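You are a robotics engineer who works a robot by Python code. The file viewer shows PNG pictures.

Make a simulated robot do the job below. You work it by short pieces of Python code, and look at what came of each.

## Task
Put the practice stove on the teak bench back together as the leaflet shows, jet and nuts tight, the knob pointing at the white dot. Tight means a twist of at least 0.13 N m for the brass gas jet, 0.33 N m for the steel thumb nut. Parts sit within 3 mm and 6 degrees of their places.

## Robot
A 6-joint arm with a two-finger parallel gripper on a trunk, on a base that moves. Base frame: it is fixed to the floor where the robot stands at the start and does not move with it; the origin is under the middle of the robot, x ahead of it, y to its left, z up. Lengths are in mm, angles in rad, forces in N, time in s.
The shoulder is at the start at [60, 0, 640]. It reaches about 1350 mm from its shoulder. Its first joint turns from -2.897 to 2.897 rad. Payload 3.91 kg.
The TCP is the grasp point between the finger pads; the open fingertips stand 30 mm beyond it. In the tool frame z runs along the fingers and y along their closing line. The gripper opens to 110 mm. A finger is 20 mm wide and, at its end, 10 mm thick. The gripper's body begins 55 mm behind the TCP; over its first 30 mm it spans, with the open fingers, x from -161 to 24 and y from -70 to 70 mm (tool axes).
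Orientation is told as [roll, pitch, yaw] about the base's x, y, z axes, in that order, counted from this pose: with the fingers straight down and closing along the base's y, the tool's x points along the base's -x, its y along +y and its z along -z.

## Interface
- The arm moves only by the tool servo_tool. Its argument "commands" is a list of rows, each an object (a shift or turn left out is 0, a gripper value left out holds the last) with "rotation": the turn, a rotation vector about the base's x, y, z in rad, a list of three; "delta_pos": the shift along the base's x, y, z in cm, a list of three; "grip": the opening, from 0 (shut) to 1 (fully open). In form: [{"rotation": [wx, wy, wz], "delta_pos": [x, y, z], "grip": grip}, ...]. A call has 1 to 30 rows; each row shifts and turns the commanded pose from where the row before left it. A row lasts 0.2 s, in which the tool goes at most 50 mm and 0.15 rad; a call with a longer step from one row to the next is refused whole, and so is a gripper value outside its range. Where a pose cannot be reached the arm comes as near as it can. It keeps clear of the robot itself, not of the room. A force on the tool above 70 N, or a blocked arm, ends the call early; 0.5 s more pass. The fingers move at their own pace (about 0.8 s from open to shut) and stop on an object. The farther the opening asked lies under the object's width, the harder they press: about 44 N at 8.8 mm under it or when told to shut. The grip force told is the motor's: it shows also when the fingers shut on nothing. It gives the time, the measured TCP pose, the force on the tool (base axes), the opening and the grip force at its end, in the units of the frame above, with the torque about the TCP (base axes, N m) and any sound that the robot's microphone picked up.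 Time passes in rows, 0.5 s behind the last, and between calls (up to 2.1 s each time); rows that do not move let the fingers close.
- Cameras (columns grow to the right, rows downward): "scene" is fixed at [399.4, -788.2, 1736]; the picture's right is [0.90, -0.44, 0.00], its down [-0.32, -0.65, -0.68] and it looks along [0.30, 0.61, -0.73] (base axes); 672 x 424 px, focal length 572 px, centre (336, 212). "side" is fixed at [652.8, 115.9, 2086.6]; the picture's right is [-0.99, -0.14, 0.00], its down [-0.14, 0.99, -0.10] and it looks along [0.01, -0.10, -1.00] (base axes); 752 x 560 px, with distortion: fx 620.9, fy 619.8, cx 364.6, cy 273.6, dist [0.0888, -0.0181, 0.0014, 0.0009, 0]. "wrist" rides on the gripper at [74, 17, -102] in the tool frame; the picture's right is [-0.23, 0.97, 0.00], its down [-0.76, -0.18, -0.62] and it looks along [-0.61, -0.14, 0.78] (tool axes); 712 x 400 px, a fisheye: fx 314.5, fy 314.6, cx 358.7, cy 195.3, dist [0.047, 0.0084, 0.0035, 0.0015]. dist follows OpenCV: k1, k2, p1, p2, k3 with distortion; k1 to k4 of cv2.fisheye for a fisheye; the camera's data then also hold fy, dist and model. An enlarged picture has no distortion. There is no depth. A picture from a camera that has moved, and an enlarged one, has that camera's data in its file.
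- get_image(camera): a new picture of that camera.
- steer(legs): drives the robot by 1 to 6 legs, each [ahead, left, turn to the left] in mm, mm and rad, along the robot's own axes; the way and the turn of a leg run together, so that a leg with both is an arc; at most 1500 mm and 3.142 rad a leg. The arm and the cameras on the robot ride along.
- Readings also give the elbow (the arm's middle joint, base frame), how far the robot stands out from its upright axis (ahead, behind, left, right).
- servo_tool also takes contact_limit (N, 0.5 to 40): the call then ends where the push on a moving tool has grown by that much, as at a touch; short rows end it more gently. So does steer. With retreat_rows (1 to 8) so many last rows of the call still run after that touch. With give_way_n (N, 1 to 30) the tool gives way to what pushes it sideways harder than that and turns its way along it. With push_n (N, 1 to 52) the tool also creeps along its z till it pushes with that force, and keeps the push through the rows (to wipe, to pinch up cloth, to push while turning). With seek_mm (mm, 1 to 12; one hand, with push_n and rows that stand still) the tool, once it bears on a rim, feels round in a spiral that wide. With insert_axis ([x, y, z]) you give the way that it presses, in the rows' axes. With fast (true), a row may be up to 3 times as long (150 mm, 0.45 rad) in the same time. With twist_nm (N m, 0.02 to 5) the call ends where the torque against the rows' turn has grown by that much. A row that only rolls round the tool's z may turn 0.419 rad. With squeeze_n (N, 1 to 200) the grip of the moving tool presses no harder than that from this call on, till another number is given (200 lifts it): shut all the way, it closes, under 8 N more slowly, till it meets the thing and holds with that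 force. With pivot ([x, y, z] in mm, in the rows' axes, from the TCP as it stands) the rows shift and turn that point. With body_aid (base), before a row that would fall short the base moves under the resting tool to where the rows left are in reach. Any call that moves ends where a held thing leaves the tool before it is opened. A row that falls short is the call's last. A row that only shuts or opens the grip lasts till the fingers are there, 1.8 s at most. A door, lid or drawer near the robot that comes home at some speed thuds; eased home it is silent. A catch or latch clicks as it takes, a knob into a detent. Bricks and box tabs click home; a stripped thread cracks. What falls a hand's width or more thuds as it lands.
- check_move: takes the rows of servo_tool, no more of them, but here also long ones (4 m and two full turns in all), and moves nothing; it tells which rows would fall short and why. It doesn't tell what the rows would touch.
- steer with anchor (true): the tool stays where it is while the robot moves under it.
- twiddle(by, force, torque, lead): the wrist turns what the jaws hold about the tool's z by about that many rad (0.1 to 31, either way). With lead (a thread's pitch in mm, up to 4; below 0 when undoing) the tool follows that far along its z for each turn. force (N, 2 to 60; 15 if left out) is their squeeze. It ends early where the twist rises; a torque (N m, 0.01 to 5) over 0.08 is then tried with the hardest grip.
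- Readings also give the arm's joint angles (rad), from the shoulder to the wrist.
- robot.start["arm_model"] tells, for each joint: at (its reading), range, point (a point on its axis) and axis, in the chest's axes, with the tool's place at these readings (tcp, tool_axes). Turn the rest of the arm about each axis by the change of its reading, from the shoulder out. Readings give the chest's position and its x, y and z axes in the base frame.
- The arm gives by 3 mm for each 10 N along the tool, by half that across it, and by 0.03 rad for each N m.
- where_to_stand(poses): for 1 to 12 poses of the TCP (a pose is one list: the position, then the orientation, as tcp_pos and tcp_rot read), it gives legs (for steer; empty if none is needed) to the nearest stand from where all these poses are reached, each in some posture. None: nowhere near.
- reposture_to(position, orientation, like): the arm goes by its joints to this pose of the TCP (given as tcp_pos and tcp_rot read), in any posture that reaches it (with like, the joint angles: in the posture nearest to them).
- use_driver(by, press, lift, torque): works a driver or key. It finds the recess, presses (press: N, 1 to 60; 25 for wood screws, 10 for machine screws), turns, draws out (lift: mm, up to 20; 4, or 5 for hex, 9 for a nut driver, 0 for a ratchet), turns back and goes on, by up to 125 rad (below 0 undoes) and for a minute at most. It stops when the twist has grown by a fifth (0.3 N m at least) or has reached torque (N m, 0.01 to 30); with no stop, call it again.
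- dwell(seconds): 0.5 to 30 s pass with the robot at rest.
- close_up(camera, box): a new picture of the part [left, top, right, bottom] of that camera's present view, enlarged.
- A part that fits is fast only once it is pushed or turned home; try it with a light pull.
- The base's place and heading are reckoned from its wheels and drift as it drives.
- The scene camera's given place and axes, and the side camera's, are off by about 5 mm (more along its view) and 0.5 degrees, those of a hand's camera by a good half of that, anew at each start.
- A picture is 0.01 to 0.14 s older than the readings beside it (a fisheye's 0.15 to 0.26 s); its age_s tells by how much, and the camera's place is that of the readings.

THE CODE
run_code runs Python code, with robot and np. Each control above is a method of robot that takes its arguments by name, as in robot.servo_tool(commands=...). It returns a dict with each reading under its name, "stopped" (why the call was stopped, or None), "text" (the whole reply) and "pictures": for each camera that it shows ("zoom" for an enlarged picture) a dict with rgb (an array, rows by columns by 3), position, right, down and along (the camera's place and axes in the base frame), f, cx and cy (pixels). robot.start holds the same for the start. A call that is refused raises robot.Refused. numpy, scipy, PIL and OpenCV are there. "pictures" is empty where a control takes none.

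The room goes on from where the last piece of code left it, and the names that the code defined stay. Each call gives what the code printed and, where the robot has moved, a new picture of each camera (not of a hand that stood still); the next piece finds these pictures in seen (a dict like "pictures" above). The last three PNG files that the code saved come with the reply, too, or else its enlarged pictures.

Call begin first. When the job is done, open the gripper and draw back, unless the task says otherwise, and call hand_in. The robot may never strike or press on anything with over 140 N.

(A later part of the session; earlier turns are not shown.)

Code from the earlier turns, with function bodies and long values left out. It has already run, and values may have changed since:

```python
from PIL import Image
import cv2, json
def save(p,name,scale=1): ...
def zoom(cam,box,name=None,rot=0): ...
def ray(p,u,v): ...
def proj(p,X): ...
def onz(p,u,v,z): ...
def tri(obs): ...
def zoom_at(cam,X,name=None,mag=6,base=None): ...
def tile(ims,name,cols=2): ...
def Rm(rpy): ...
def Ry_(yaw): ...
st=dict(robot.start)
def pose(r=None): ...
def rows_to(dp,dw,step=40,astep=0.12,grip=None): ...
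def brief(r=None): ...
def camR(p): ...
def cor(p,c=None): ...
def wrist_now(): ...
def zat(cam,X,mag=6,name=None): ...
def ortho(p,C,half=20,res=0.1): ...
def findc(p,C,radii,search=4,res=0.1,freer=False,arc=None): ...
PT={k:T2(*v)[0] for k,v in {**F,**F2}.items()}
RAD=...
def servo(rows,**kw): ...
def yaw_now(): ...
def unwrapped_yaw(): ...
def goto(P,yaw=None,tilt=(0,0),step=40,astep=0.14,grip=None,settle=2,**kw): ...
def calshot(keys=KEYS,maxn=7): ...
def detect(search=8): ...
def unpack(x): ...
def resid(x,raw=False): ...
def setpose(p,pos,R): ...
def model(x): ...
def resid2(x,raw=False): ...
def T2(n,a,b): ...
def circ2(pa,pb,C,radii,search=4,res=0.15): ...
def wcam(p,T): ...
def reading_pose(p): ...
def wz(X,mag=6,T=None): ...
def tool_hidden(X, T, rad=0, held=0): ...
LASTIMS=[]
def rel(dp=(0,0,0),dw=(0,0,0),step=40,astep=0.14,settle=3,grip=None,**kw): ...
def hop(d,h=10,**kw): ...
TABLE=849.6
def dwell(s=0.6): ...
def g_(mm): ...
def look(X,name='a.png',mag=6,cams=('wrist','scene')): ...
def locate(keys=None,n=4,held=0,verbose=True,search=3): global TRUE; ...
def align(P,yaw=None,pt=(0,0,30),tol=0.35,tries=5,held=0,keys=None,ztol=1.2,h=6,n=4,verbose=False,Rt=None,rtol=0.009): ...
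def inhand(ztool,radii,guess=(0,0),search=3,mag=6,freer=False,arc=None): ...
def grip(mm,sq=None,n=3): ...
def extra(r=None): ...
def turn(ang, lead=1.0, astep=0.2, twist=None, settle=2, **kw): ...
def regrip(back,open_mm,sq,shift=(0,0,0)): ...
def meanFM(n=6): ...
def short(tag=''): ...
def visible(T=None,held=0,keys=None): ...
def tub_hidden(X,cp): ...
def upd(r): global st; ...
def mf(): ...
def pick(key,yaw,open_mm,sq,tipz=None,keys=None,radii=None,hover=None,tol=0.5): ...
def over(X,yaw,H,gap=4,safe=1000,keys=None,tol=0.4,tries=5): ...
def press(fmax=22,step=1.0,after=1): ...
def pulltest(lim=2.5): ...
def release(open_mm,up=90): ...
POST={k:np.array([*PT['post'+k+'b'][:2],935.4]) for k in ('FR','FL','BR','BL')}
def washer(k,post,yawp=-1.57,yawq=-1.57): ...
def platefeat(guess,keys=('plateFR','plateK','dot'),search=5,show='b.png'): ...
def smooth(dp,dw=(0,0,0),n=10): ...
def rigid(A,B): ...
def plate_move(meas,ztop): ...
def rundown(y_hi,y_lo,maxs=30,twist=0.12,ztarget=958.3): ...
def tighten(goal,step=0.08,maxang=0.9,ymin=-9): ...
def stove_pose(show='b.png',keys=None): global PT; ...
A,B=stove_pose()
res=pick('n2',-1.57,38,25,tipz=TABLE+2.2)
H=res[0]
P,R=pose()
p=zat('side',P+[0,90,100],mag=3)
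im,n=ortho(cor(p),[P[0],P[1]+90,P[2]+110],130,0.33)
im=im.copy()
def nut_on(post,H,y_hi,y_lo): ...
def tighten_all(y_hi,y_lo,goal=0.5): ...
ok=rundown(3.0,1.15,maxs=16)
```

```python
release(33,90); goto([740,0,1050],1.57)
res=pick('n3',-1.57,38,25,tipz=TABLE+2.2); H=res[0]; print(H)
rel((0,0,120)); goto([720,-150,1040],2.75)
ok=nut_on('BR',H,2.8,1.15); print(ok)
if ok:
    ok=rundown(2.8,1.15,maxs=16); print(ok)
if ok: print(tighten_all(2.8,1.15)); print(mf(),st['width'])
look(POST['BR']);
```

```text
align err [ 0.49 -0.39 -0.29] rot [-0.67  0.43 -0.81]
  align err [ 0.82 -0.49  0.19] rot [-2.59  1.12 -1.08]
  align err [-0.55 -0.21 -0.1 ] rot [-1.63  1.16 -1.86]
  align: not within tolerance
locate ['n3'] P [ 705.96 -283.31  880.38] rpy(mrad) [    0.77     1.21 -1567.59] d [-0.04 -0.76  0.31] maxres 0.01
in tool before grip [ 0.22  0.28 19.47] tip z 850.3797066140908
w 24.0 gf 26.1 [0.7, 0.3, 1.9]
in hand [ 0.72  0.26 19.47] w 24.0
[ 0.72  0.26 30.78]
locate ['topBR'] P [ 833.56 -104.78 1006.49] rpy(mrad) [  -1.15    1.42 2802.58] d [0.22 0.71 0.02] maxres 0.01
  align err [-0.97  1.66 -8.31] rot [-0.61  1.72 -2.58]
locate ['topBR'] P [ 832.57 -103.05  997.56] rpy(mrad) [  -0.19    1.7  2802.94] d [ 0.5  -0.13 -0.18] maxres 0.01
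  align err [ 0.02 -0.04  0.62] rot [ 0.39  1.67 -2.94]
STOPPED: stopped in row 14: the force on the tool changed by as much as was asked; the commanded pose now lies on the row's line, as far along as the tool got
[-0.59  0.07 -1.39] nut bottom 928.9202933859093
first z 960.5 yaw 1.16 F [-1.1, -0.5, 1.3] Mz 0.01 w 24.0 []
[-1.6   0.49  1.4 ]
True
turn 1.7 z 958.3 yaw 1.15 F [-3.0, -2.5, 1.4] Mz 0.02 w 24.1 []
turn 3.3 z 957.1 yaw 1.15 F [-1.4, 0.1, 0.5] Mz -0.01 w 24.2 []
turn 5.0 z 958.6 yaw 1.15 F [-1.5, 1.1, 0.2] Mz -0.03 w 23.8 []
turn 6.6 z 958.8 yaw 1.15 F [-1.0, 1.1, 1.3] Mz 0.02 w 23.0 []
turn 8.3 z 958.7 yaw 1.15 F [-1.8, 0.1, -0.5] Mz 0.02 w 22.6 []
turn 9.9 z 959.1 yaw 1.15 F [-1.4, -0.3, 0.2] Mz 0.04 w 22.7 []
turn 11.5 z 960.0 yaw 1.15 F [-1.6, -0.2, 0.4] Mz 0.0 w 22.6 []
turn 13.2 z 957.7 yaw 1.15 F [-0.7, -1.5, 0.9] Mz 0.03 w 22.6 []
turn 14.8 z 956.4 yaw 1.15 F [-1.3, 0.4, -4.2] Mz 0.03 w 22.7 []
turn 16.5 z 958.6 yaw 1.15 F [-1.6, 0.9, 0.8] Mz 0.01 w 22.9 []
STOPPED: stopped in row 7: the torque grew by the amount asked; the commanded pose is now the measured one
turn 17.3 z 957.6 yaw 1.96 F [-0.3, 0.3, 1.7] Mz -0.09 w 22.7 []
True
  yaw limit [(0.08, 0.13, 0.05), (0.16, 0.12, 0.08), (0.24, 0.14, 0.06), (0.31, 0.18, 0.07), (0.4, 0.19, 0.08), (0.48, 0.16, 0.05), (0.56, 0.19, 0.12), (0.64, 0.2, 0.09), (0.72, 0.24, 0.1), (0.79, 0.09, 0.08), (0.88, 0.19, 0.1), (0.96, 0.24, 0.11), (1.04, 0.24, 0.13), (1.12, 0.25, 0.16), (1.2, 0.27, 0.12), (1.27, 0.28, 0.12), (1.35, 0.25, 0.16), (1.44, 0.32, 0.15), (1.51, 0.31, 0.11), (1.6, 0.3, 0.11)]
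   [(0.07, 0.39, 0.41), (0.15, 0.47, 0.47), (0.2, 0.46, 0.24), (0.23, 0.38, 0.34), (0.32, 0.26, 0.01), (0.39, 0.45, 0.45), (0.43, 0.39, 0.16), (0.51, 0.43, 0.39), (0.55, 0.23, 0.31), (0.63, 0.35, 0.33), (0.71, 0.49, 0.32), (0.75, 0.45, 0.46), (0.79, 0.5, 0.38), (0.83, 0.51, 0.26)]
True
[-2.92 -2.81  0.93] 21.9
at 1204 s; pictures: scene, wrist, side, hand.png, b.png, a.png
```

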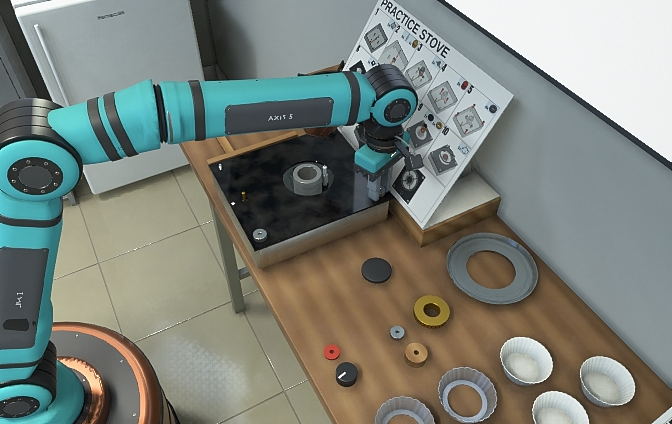

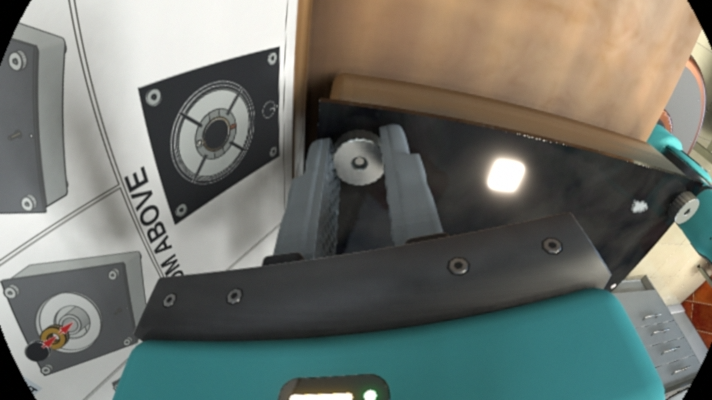

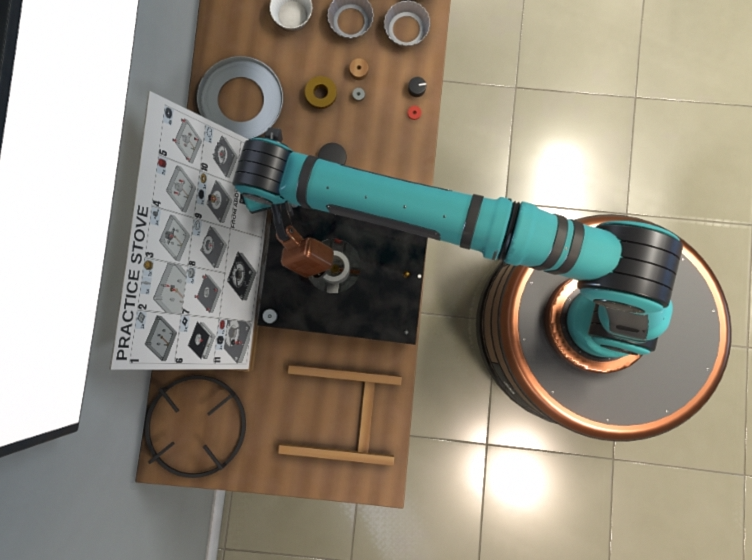

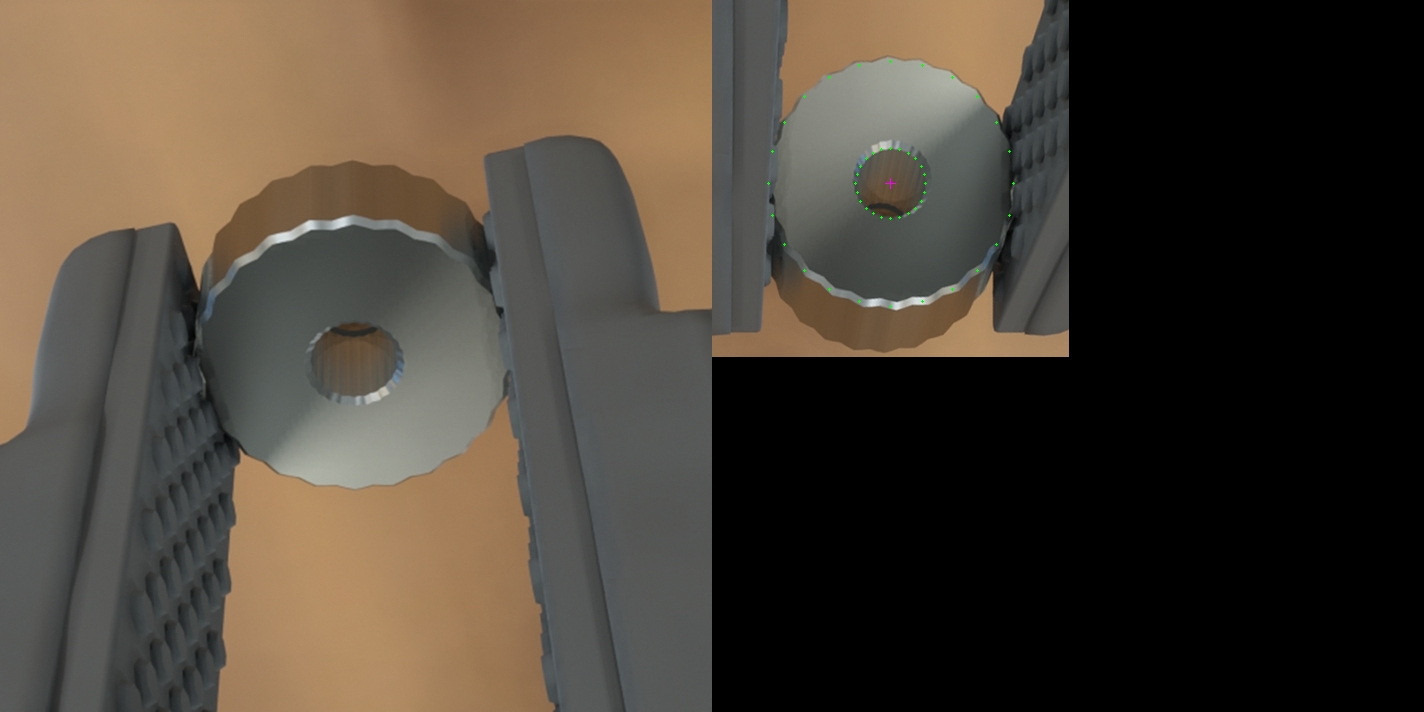

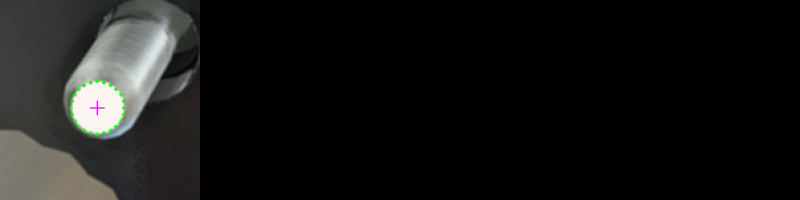

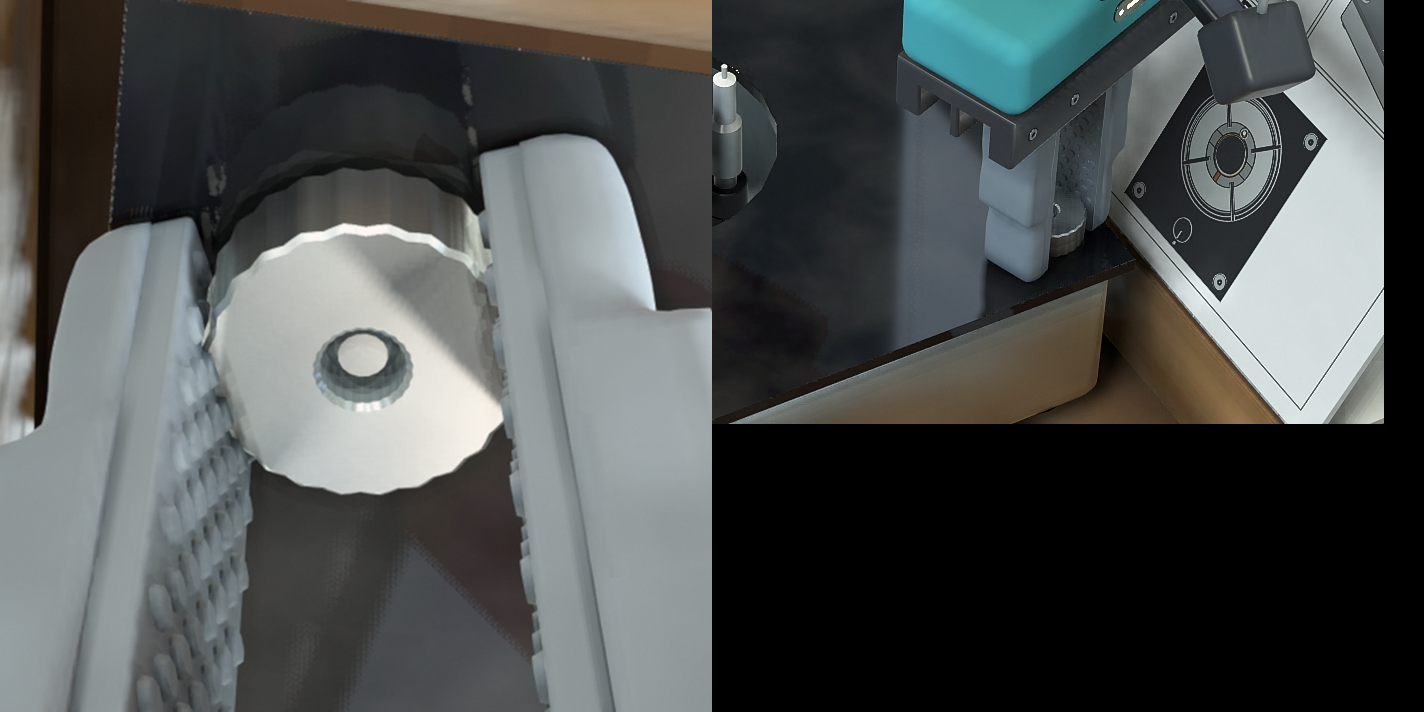

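```python
regrip(0.15,33,15,shift=(-0.4,-0.4,0.5))
servo([{'grip':0.0},{},{},{}],squeeze_n=200); print(mf())
y0=unwrapped_yaw(); log=[]
for i in range(14):
    servo([{'rotation':[0,0,-0.02]},{'rotation':[0,0,-0.02]},{}]); m0=st['moment'][2]; dwell(0.5); log.append((round(float(y0-unwrapped_yaw()),2),m0,st['moment'][2]))
    if len(log)>=4 and np.median([l[1] for l in log[-4:]])>=0.5: break
print(log,mf()); Image.new('RGB',(8,8)).save('x.png')
```

```text
[-1.36 -0.84  1.33]
[(0.03, -0.06, -0.07), (0.08, 0.07, 0.07), (0.11, 0.23, 0.18), (0.15, 0.21, 0.2), (0.19, 0.49, 0.26), (0.23, 0.54, 0.28), (0.27, 0.52, 0.25)] [-3.52 -2.71 -0.28]
at 1218 s; pictures: scene, wrist, side, x.png
```

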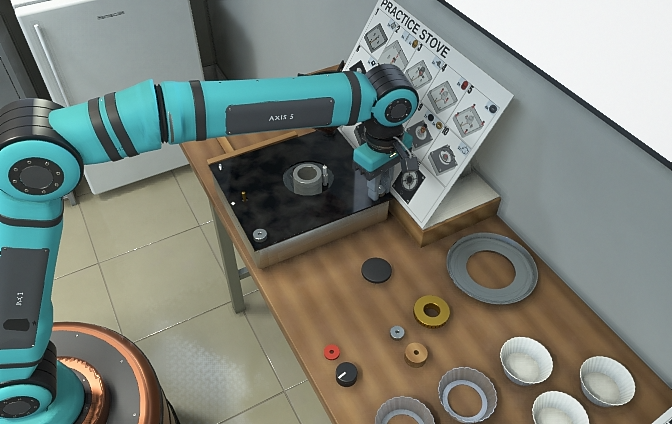

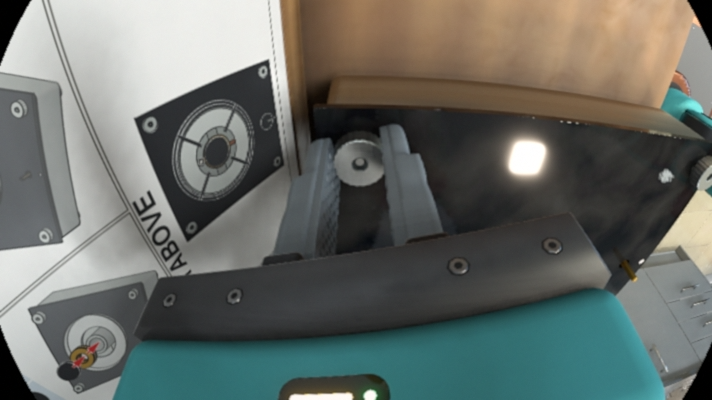

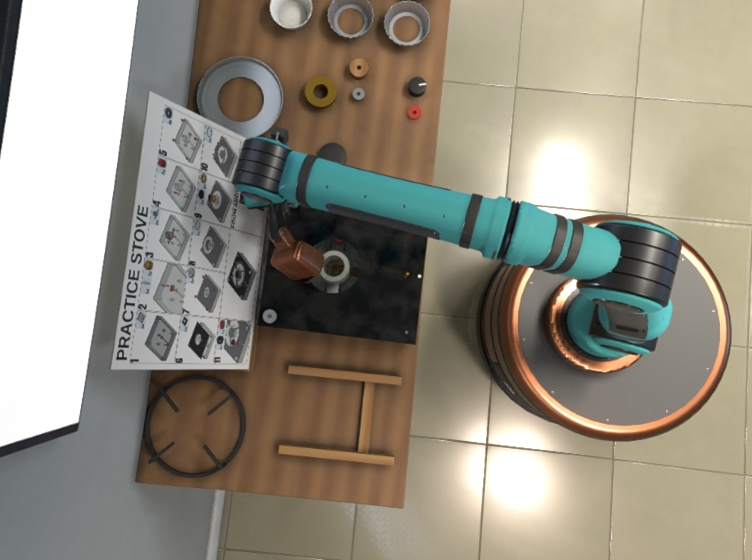

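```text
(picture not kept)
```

```python
release(33,90); goto([740,-200,1050],1.57)
res=pick('n4',-1.57,38,25,tipz=TABLE+2.2); H=res[0]; print(H)
rel((0,0,120)); goto([620,-100,1040],-0.5)
ok=nut_on('FL',H,0.0,-2.4); print(ok)
if ok:
    ok=rundown(0.0,-2.4,maxs=12); print(ok)
if ok: print(tighten_all(0.6,-2.6)); print(mf(),st['width'])
look(POST['FL']);
```

```text
align err [ 0.09 -0.43 -0.96] rot [-1.83 -0.15 -1.19]
locate ['n4', 'crown', 'rw'] P [ 729.75 -362.04  880.82] rpy(mrad) [    0.76     1.4  -1568.86] d [ 0.01 -0.63 -0.09] maxres 0.06
in tool before grip [-0.34  0.07 19.86] tip z 850.816415753821
w 22.5 gf 23.9 [-0.4, 1.2, 1.5]
in hand [-0.9   0.27 19.86] w 22.5
[-0.9   0.27 31.22]
locate ['topFL'] P [ 573.28  101.82 1007.3 ] rpy(mrad) [-0.42  5.65  3.24] d [-0.79 -0.23 -0.17] maxres 0.01
  align err [-1.14  0.92 -8.68] rot [ 0.43 -5.65 -3.25]
locate ['topFL'] P [571.8  103.1  998.06] rpy(mrad) [-0.42  4.37  4.48] d [-0.53 -1.31 -0.13] maxres 0.01
  align err [ 0.31 -0.37  0.56] rot [ 0.43 -4.36 -4.49]
locate ['topFL'] P [571.72 102.34 999.17] rpy(mrad) [-1.09  5.24  4.31] d [-1.65 -0.06 -0.24] maxres 0.01
  align err [ 0.42  0.42 -0.55] rot [ 1.1  -5.23 -4.31]
locate ['topFL'] P [572.04 103.03 998.85] rpy(mrad) [0.06 4.4  4.68] d [-1.19 -0.58 -0.19] maxres 0.01
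  align err [ 0.07 -0.31 -0.23] rot [-0.05 -4.4  -4.68]
STOPPED: stopped in row 15: the force on the tool changed by as much as was asked; the commanded pose now lies on the row's line, as far along as the tool got
[-1.81  0.71  1.74] nut bottom 929.283584246179
first z 959.2 yaw -2.40 F [0.0, -2.4, -0.3] Mz 0.01 w 22.5 []
[-0.6  -3.21  0.02]
True
turn 2.4 z 958.9 yaw -2.40 F [0.0, -2.9, -0.5] Mz 0.0 w 22.7 []
turn 4.8 z 959.4 yaw -2.40 F [-2.3, 1.9, 0.4] Mz 0.02 w 22.5 []
turn 7.2 z 959.0 yaw -2.40 F [-0.1, -2.7, -0.5] Mz 0.0 w 22.8 []
turn 9.6 z 959.1 yaw -2.39 F [-0.5, -2.2, -0.6] Mz 0.0 w 22.8 []
turn 12.0 z 958.3 yaw -2.40 F [-0.9, -3.0, 0.2] Mz 0.02 w 22.8 []
turn 14.4 z 959.9 yaw -2.40 F [-0.2, -3.1, -0.1] Mz 0.06 w 22.8 []
turn 16.8 z 957.6 yaw -2.40 F [2.3, 0.7, -0.5] Mz 0.04 w 22.7 []
STOPPED: stopped in row 4: the torque grew by the amount asked; the commanded pose is now the measured one
turn 17.1 z 959.1 yaw -0.27 F [1.1, 0.8, 0.4] Mz -0.1 w 22.6 []
True
   [(0.08, 0.12, 0.06), (0.16, 0.13, 0.08), (0.24, 0.15, 0.08), (0.32, 0.14, 0.05), (0.4, 0.15, 0.1), (0.48, 0.16, 0.07), (0.56, 0.18, 0.06), (0.64, 0.16, 0.1), (0.71, 0.16, 0.07), (0.8, 0.19, 0.08), (0.87, 0.22, 0.08), (0.96, 0.24, 0.12), (1.03, 0.24, 0.09), (1.11, 0.25, 0.07), (1.19, 0.26, 0.11), (1.27, 0.27, 0.11), (1.35, 0.26, 0.15), (1.43, 0.29, 0.1), (1.52, 0.32, 0.13), (1.59, 0.33, 0.19), (1.67, 0.37, 0.14), (1.75, 0.32, 0.15), (1.83, 0.35, 0.19), (1.91, 0.38, 0.24), (1.99, 0.38, 0.14), (2.07, 0.38, 0.17), (2.15, 0.37, 0.18), (2.23, 0.43, 0.23), (2.27, 0.44, 0.22), (2.31, 0.31, 0.2), (2.39, 0.5, 0.27), (2.43, 0.49, 0.26), (2.47, 0.51, 0.26)]
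True
[2.3  0.39 0.04] 22.3
at 1378 s; pictures: scene, wrist, side, hand.png, b.png, a.png
```

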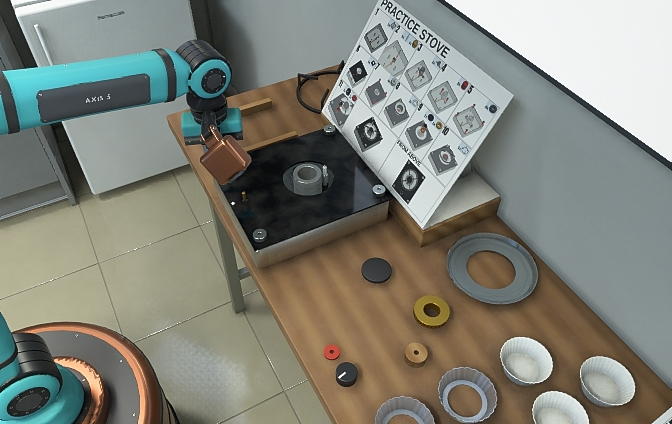

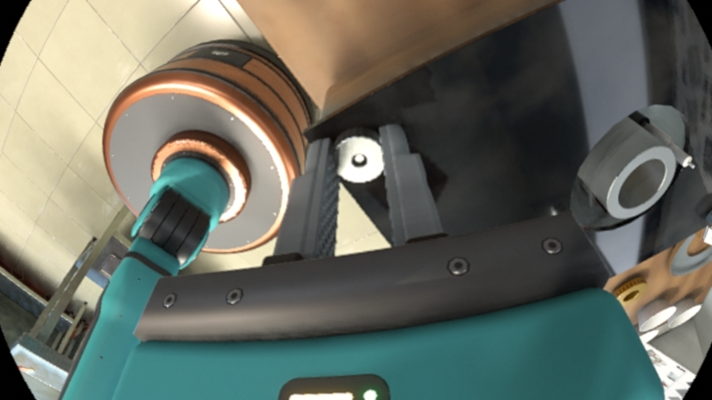

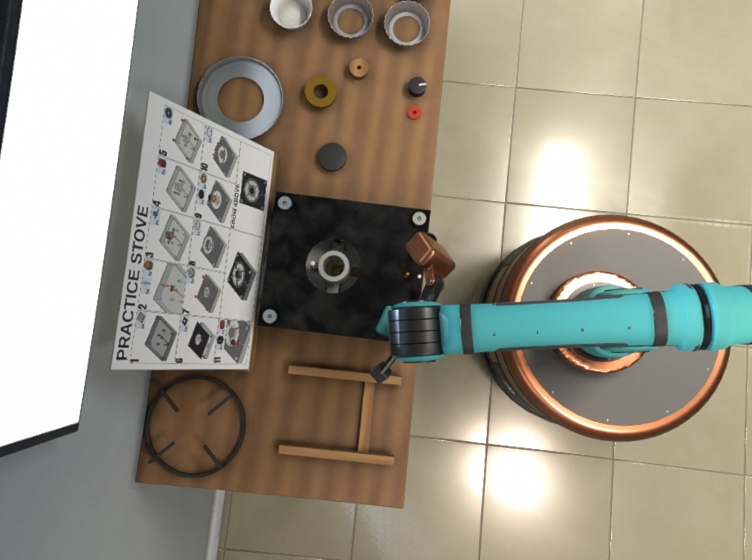

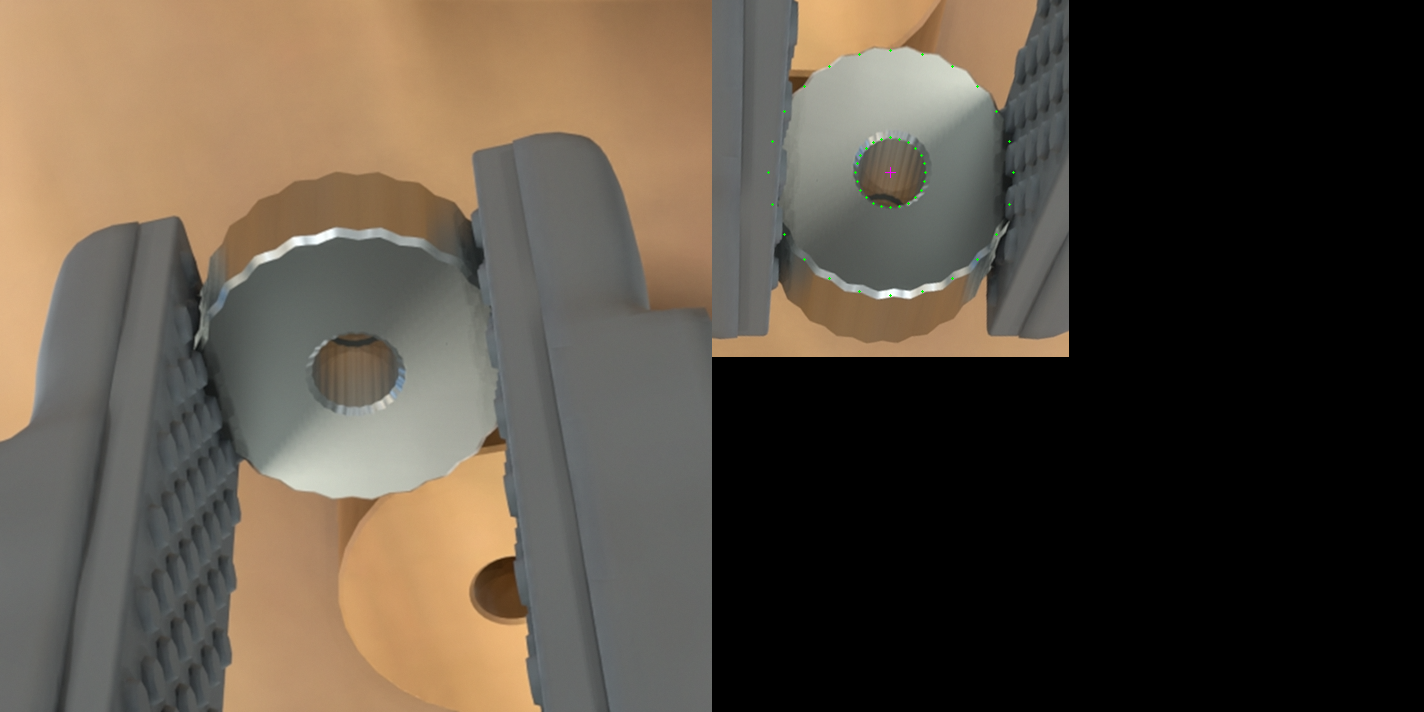

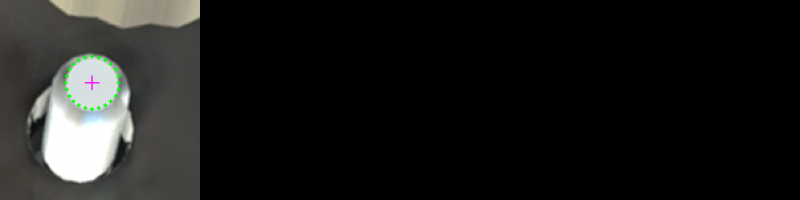

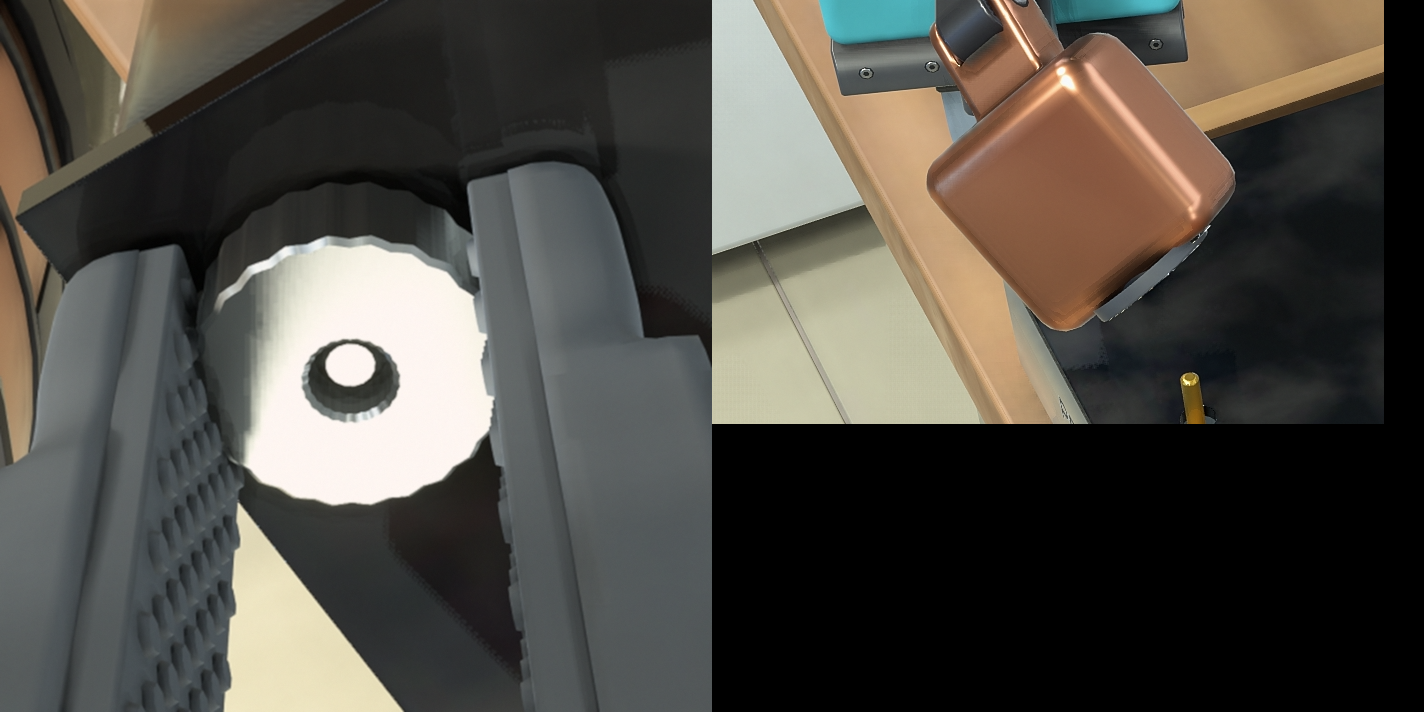

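```python
release(33,70)
goto([579.27,-111.03,1020],-0.6,grip=g_(36)); goto([579.27,-111.03,985],-0.6)
PT['nutFR']=np.array([579.2,-111.0,937.3]); RAD['nutFR']=[12.25,3.5]
T=align([579.2,-111.0,950],-0.6,keys=['nutFR'],tol=0.45,tries=3)
r=rel((0,0,958.6-T[0][2]),step=3,contact_limit=4); brief()
if not r['stopped']:
    servo([{'grip':0.0},{},{}],squeeze_n=15)
    ok,log=tighten(0.5,step=0.06,maxang=1.2); print(ok)
    release(33,90)
TR=np.array([965.5,-318.8,854.1])
goto([720,-280,1040],2.36,grip=g_(56)); goto([880,-380,1000],2.36); goto([900,-384,950],2.36); dwell()
p1=wz(TR+[-45,-45,0],mag=3.5); p2=zat('scene',TR+[-20,-20,0],mag=4); tile([p1['rgb'],p2['rgb']],'a.png')
```

```text
align err [-0.17  0.78 -4.62] rot [ 0.49  5.53 -4.15]
  align err [-1.29 -0.21  0.38] rot [ 1.5   4.76 -3.45]
  align err [-0.31  0.12  0.35] rot [ 2.25  5.29 -3.85]
t 1392.0 p [ 578.6 -110.6  958.3] rot [0.002, -0.005, -0.597] F [0.0, 0.7, 1.0] M [0.0, 0.0, -0.01] w 36.2 gf 0.1 stop None
   [(0.06, 0.14, 0.05), (0.12, 0.07, 0.09), (0.18, 0.02, 0.04), (0.24, -0.07, -0.03), (0.3, 0.17, 0.13), (0.36, 0.34, 0.2), (0.42, 0.4, 0.16), (0.45, 0.47, 0.24), (0.47, 0.42, 0.22), (0.5, 0.46, 0.25), (0.53, 0.45, 0.27), (0.57, 0.46, 0.22), (0.6, 0.5, 0.26), (0.63, 0.51, 0.21)]
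True
at 1427 s; pictures: scene, wrist, side, a.png
```

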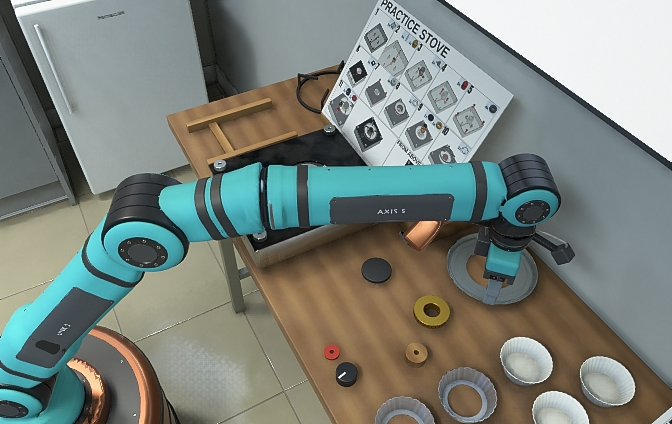

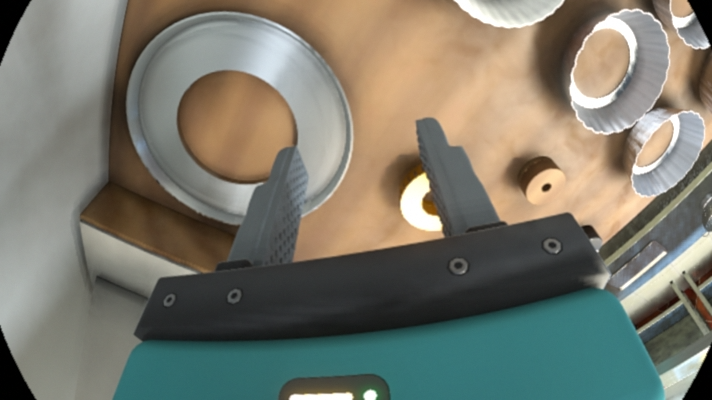

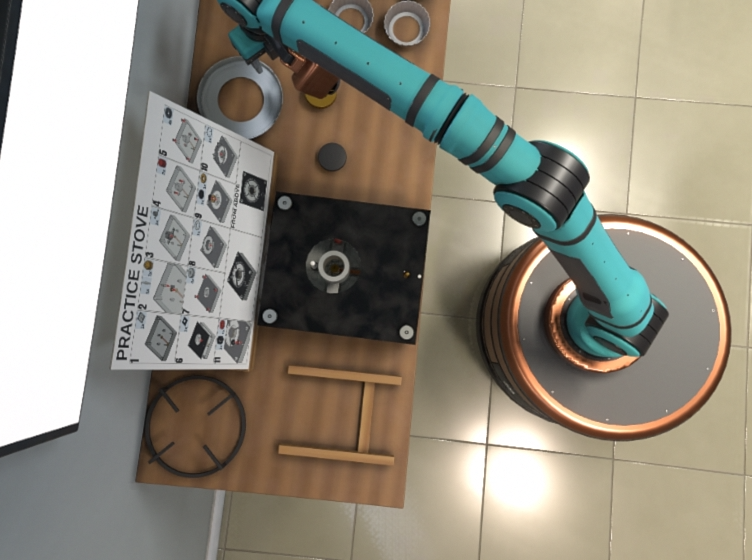

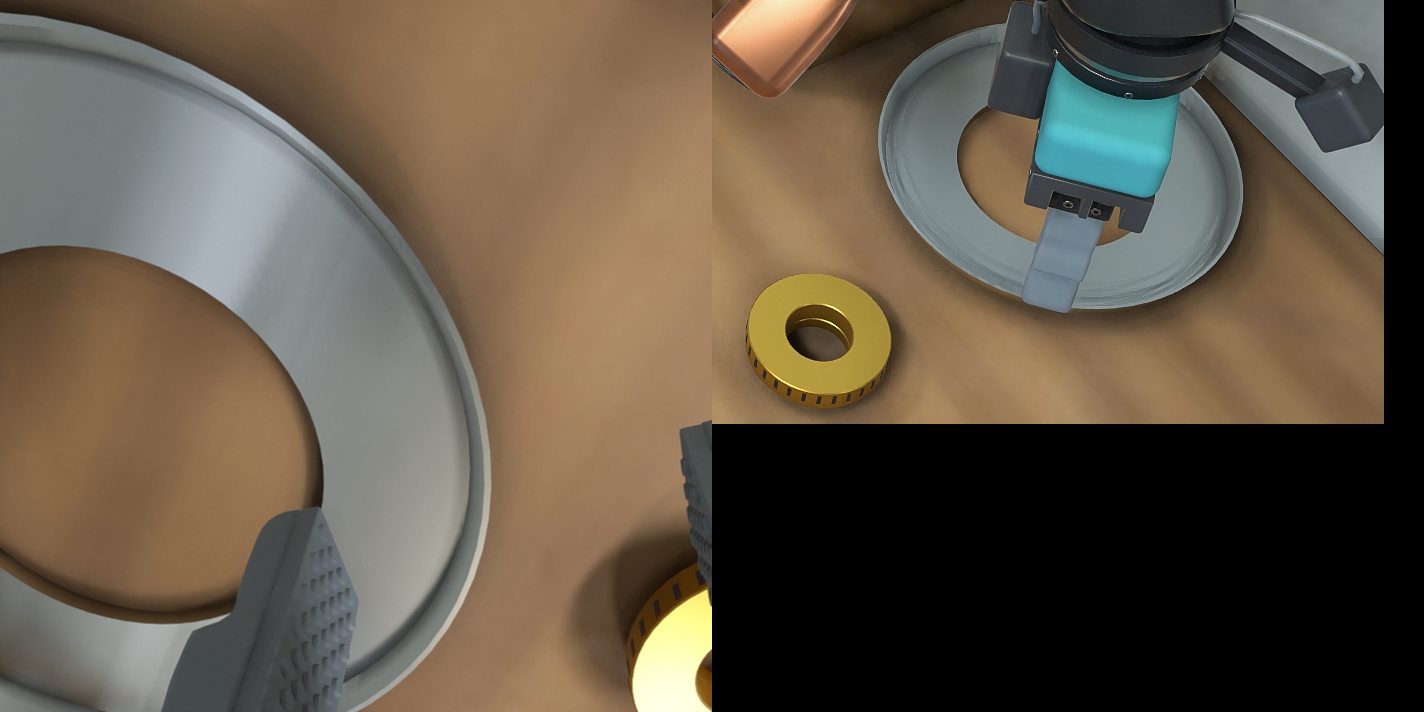

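```python
C0=np.array([725.5,0.,925.6]); X,rs,ov,s=findc(cor(zat('side',C0)),C0,[51.6],res=0.2,freer=True); print('plate hole',X,rs); PHOLE=X
PT['trayhole']=np.array([965.19,-318.84,854.15]); RAD['trayhole']=[46.9]; RAD['trayrim']=[85.3]
YT=2.36; u=np.array([-np.sin(YT),np.cos(YT),0]); G0=TR+65.8*u; print(G0)
goto([G0[0],G0[1],905],YT,step=15)
T=align([G0[0],G0[1],872],YT,keys=['trayhole'],tol=0.7,tries=3,verbose=True,ztol=3); tile(LASTIMS,'b.png',4)
r=rel((0,0,TABLE+0.9-(T[0][2]-30)),step=2,contact_limit=3); brief()
T=locate(['trayhole']); th=T[1].T@(PT['trayhole']-T[0]); print(th)
servo([{'grip':g_(46)},{}]); servo([{'grip':0.0},{},{},{},{}],squeeze_n=10); brief()
servo([{'grip':0.0},{},{},{}],squeeze_n=30); brief()
rel((0,0,10),step=1.5); Fm,M=meanFM(3); print(Fm,M,st['width'])
X,rs,ov,p=inhand(th[2],[46.9],guess=th[:2],mag=2,freer=True); print(X,rs)
tile([p['rgb'],zat('scene',TR+[-20,-20,10],mag=4)['rgb']],'a.png')
```

```text
plate hole [725.6   -1.13 925.6 ] [51.63]
[ 919.15 -365.5   854.1 ]
locate ['trayhole'] P [ 919.85 -365.98  905.52] rpy(mrad) [  -4.39   -4.01 2361.7 ] d [-0.26  0.78  0.39] maxres 0.01
  align err [-0.71  0.3  -3.52] rot [-5.94  0.24 -1.69]
locate ['trayhole'] P [ 919.15 -364.9   901.47] rpy(mrad) [  -2.66   -2.91 2361.52] d [-0.79 -0.51 -0.34] maxres 0.01
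  align err [ 0.   -0.73  0.53] rot [-3.94 -0.19 -1.52]
locate ['trayhole'] P [ 918.43 -365.94  901.9 ] rpy(mrad) [  -3.89   -4.09 2362.78] d [-0.71  0.17  0.11] maxres 0.01
  align err [0.73 0.26 0.1 ] rot [-5.64 -0.17 -2.77]
  align: not within tolerance
t 1436.7 p [ 918.9 -365.3  881.8] rot [-0.004, -0.004, 2.361] F [-0.3, 0.1, 0.1] M [-0.02, 0.0, -0.01] w 56.3 gf 0.1 stop None
locate ['trayhole'] P [ 918.67 -365.36  881.13] rpy(mrad) [  -4.4    -3.84 2361.59] d [-0.06 -0.51 -0.4 ] maxres 0.01
[  0.46 -65.67  27.27]
t 1439.9 p [ 918.9 -365.9  881.2] rot [-0.009, 0.002, 2.364] F [0.3, -0.1, 0.1] M [0.05, -0.08, 0.03] w 39.6 gf 10.6 stop None
t 1440.8 p [ 919.5 -365.3  882.5] rot [-0.005, 0.003, 2.364] F [-0.2, -0.2, 0.7] M [0.07, -0.13, 0.01] w 39.0 gf 29.5 stop None
[-0.03  0.87  0.  ] [ 0.09 -0.06  0.04] 37.9
[  1.86 -64.56  27.27] [45.85]
at 1444 s; pictures: scene, wrist, side, b.png, a.png
```

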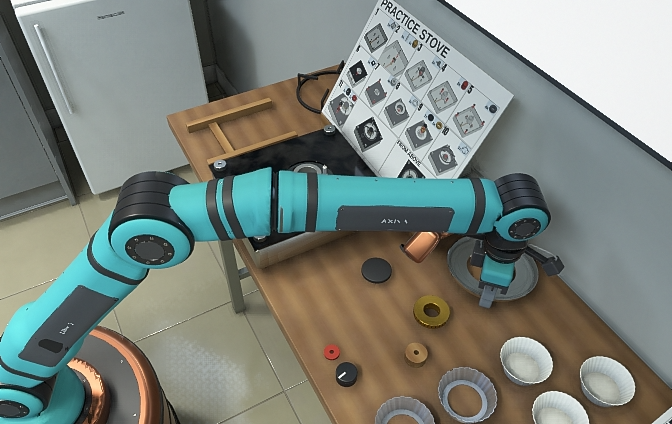

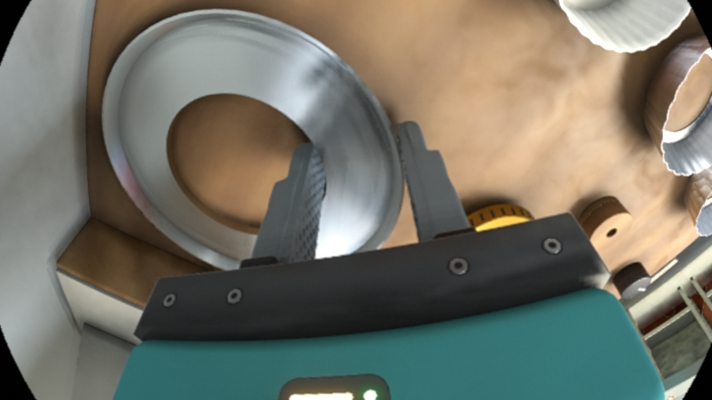

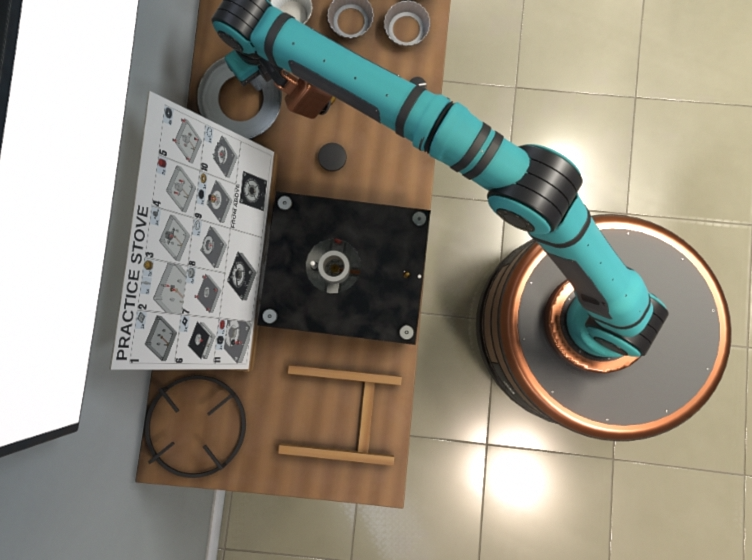

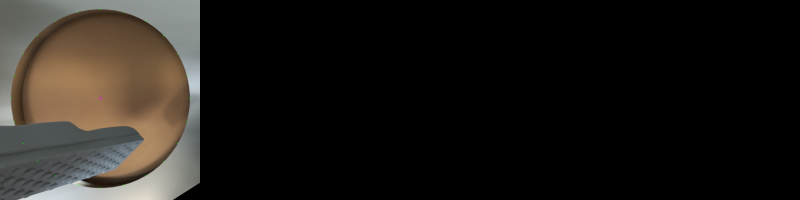

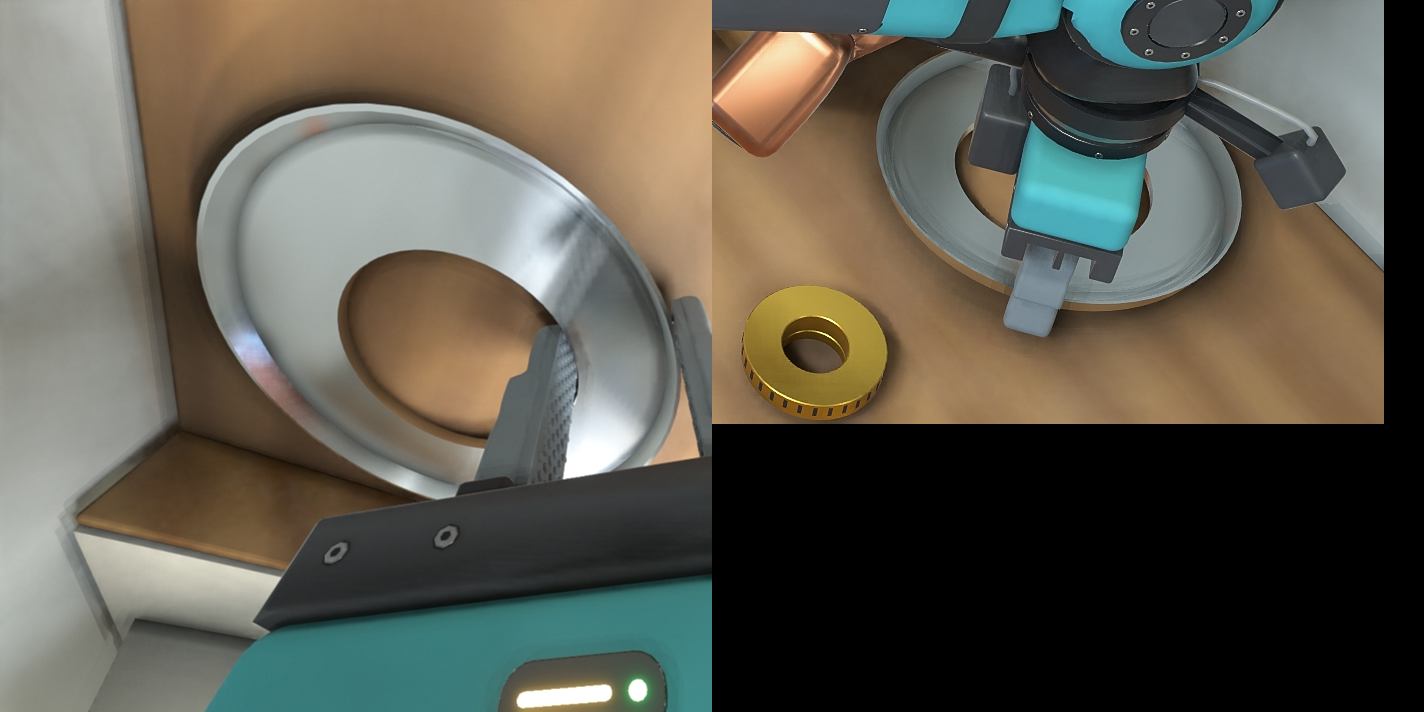

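```python
rel((0,0,-9),step=1.5,contact_limit=5); brief()
servo([{'grip':g_(50)},{},{}]); brief(); rel((0,0,40),step=5); dwell()
C0=PT['trayhole']
goto([930,-355,960],2.55,step=15,grip=g_(50)); goto([965,-319,930],2.55,step=15); dwell()
p=wz(C0,mag=2.5); T=reading_pose(p); X,rs,ov,s=findc(wcam(p,T),C0,[46.9],search=6,res=0.2); print(X); PT['trayhole']=X
tile([p['rgb'],ov],'a.png')
```

```text
t 1446.4 p [ 919.3 -365.4  883.2] rot [-0.016, 0.002, 2.361] F [-1.5, -0.7, 3.4] M [0.33, -0.27, 0.05] w 38.6 gf 27.0 stop None
t 1447.7 p [ 918.6 -365.6  881. ] rot [-0.003, 0.001, 2.361] F [0.2, -0.2, -0.2] M [-0.01, -0.01, -0.01] w 49.8 gf 0.1 stop None
[ 964.24 -318.49  854.15]
at 1454 s; pictures: scene, wrist, side, a.png
```

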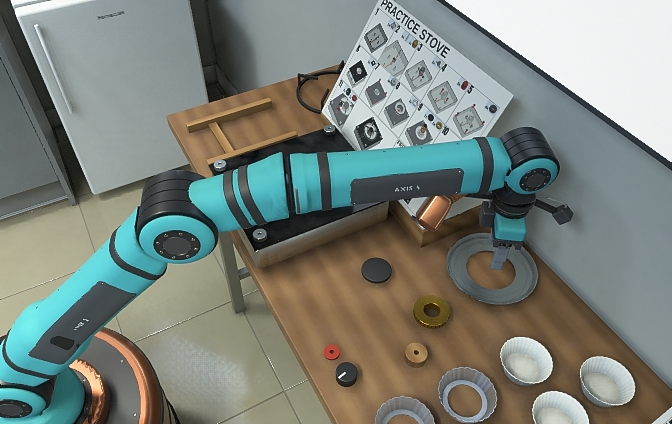

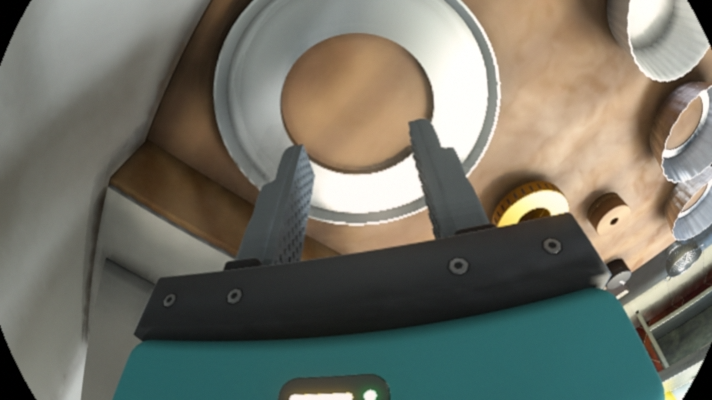

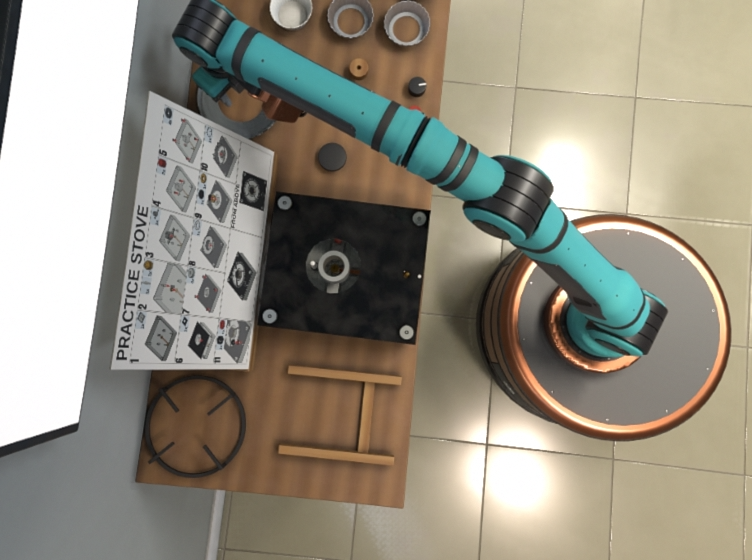

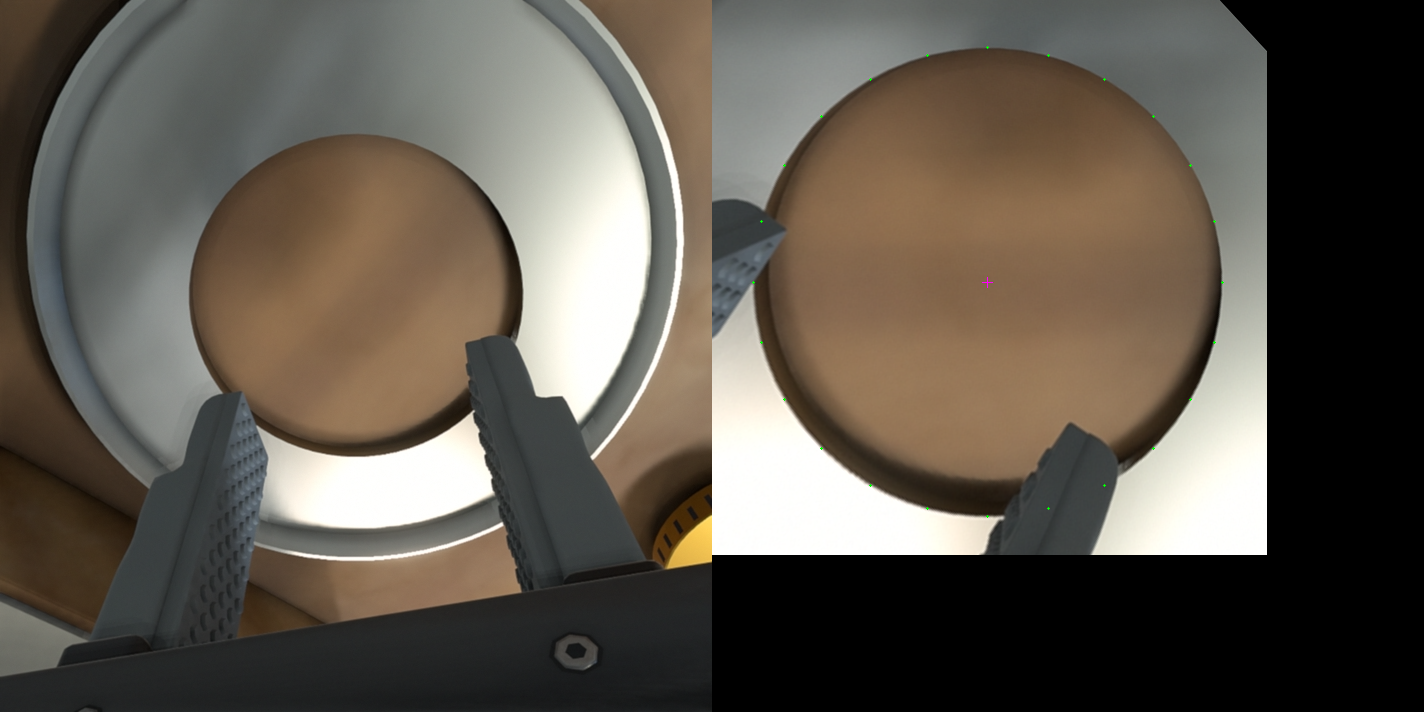

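```python
C0=PT['trayhole']
goto([C0[0],C0[1],895],2.55,step=10,grip=g_(64))
T=align([C0[0],C0[1],863],2.55,keys=['trayhole'],tol=0.7,tries=3,ztol=3)
r=rel((0,0,-16),step=1,contact_limit=2.5); dwell(); brief(); print(mf())
if mf()[2]>1.5: rel((0,0,0.5),step=0.5); print(mf())
for w in (68,72,76,80):
    servo([{'grip':g_(w)},{},{}],squeeze_n=200); print(w,st['width'],st['gripper_force'],mf())
    if w-st['width']>3.5: break
rel((0,0,8),step=1); Fm,M=meanFM(3); print(Fm,M,st['width'],st['gripper_force'],st['tcp_pos'])
X,rs,ov,p=inhand(25.6,[46.9],guess=(0,0),mag=2,freer=True); print(X,rs)
tile([p['rgb'],zat('scene',C0+[0,0,10],mag=4)['rgb']],'a.png')
```

```text
align err [ 0.53  0.17 -3.35] rot [-4.29  2.6   1.62]
  align err [-0.59 -0.14  0.2 ] rot [-4.14  3.5   2.57]
STOPPED: stopped in row 16: the force on the tool changed by as much as was asked; the commanded pose now lies on the row's line, as far along as the tool got
t 1462.2 p [ 965.  -319.1  880.3] rot [-0.005, 0.0, 2.547] F [-1.3, -0.5, 0.1] M [0.0, 0.02, 0.0] w 63.8 gf 0.0 stop None
[-0.24  0.02  0.21]
68 67.7 0.9 [-0.58 -0.49  1.07]
72 72.0 0.1 [-0.15 -0.36  0.32]
76 72.9 0.1 [-0.04  1.06  1.31]
80 74.4 0.1 [-0.25  0.24  2.14]
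[ 0.   -0.27 -1.17] [-0.   -0.01 -0.02] 74.4 0.1 [965.3, -319.7, 888.7]
[ 0.4   0.34 25.6 ] [46.64]
at 1476 s; pictures: scene, wrist, side, a.png
```

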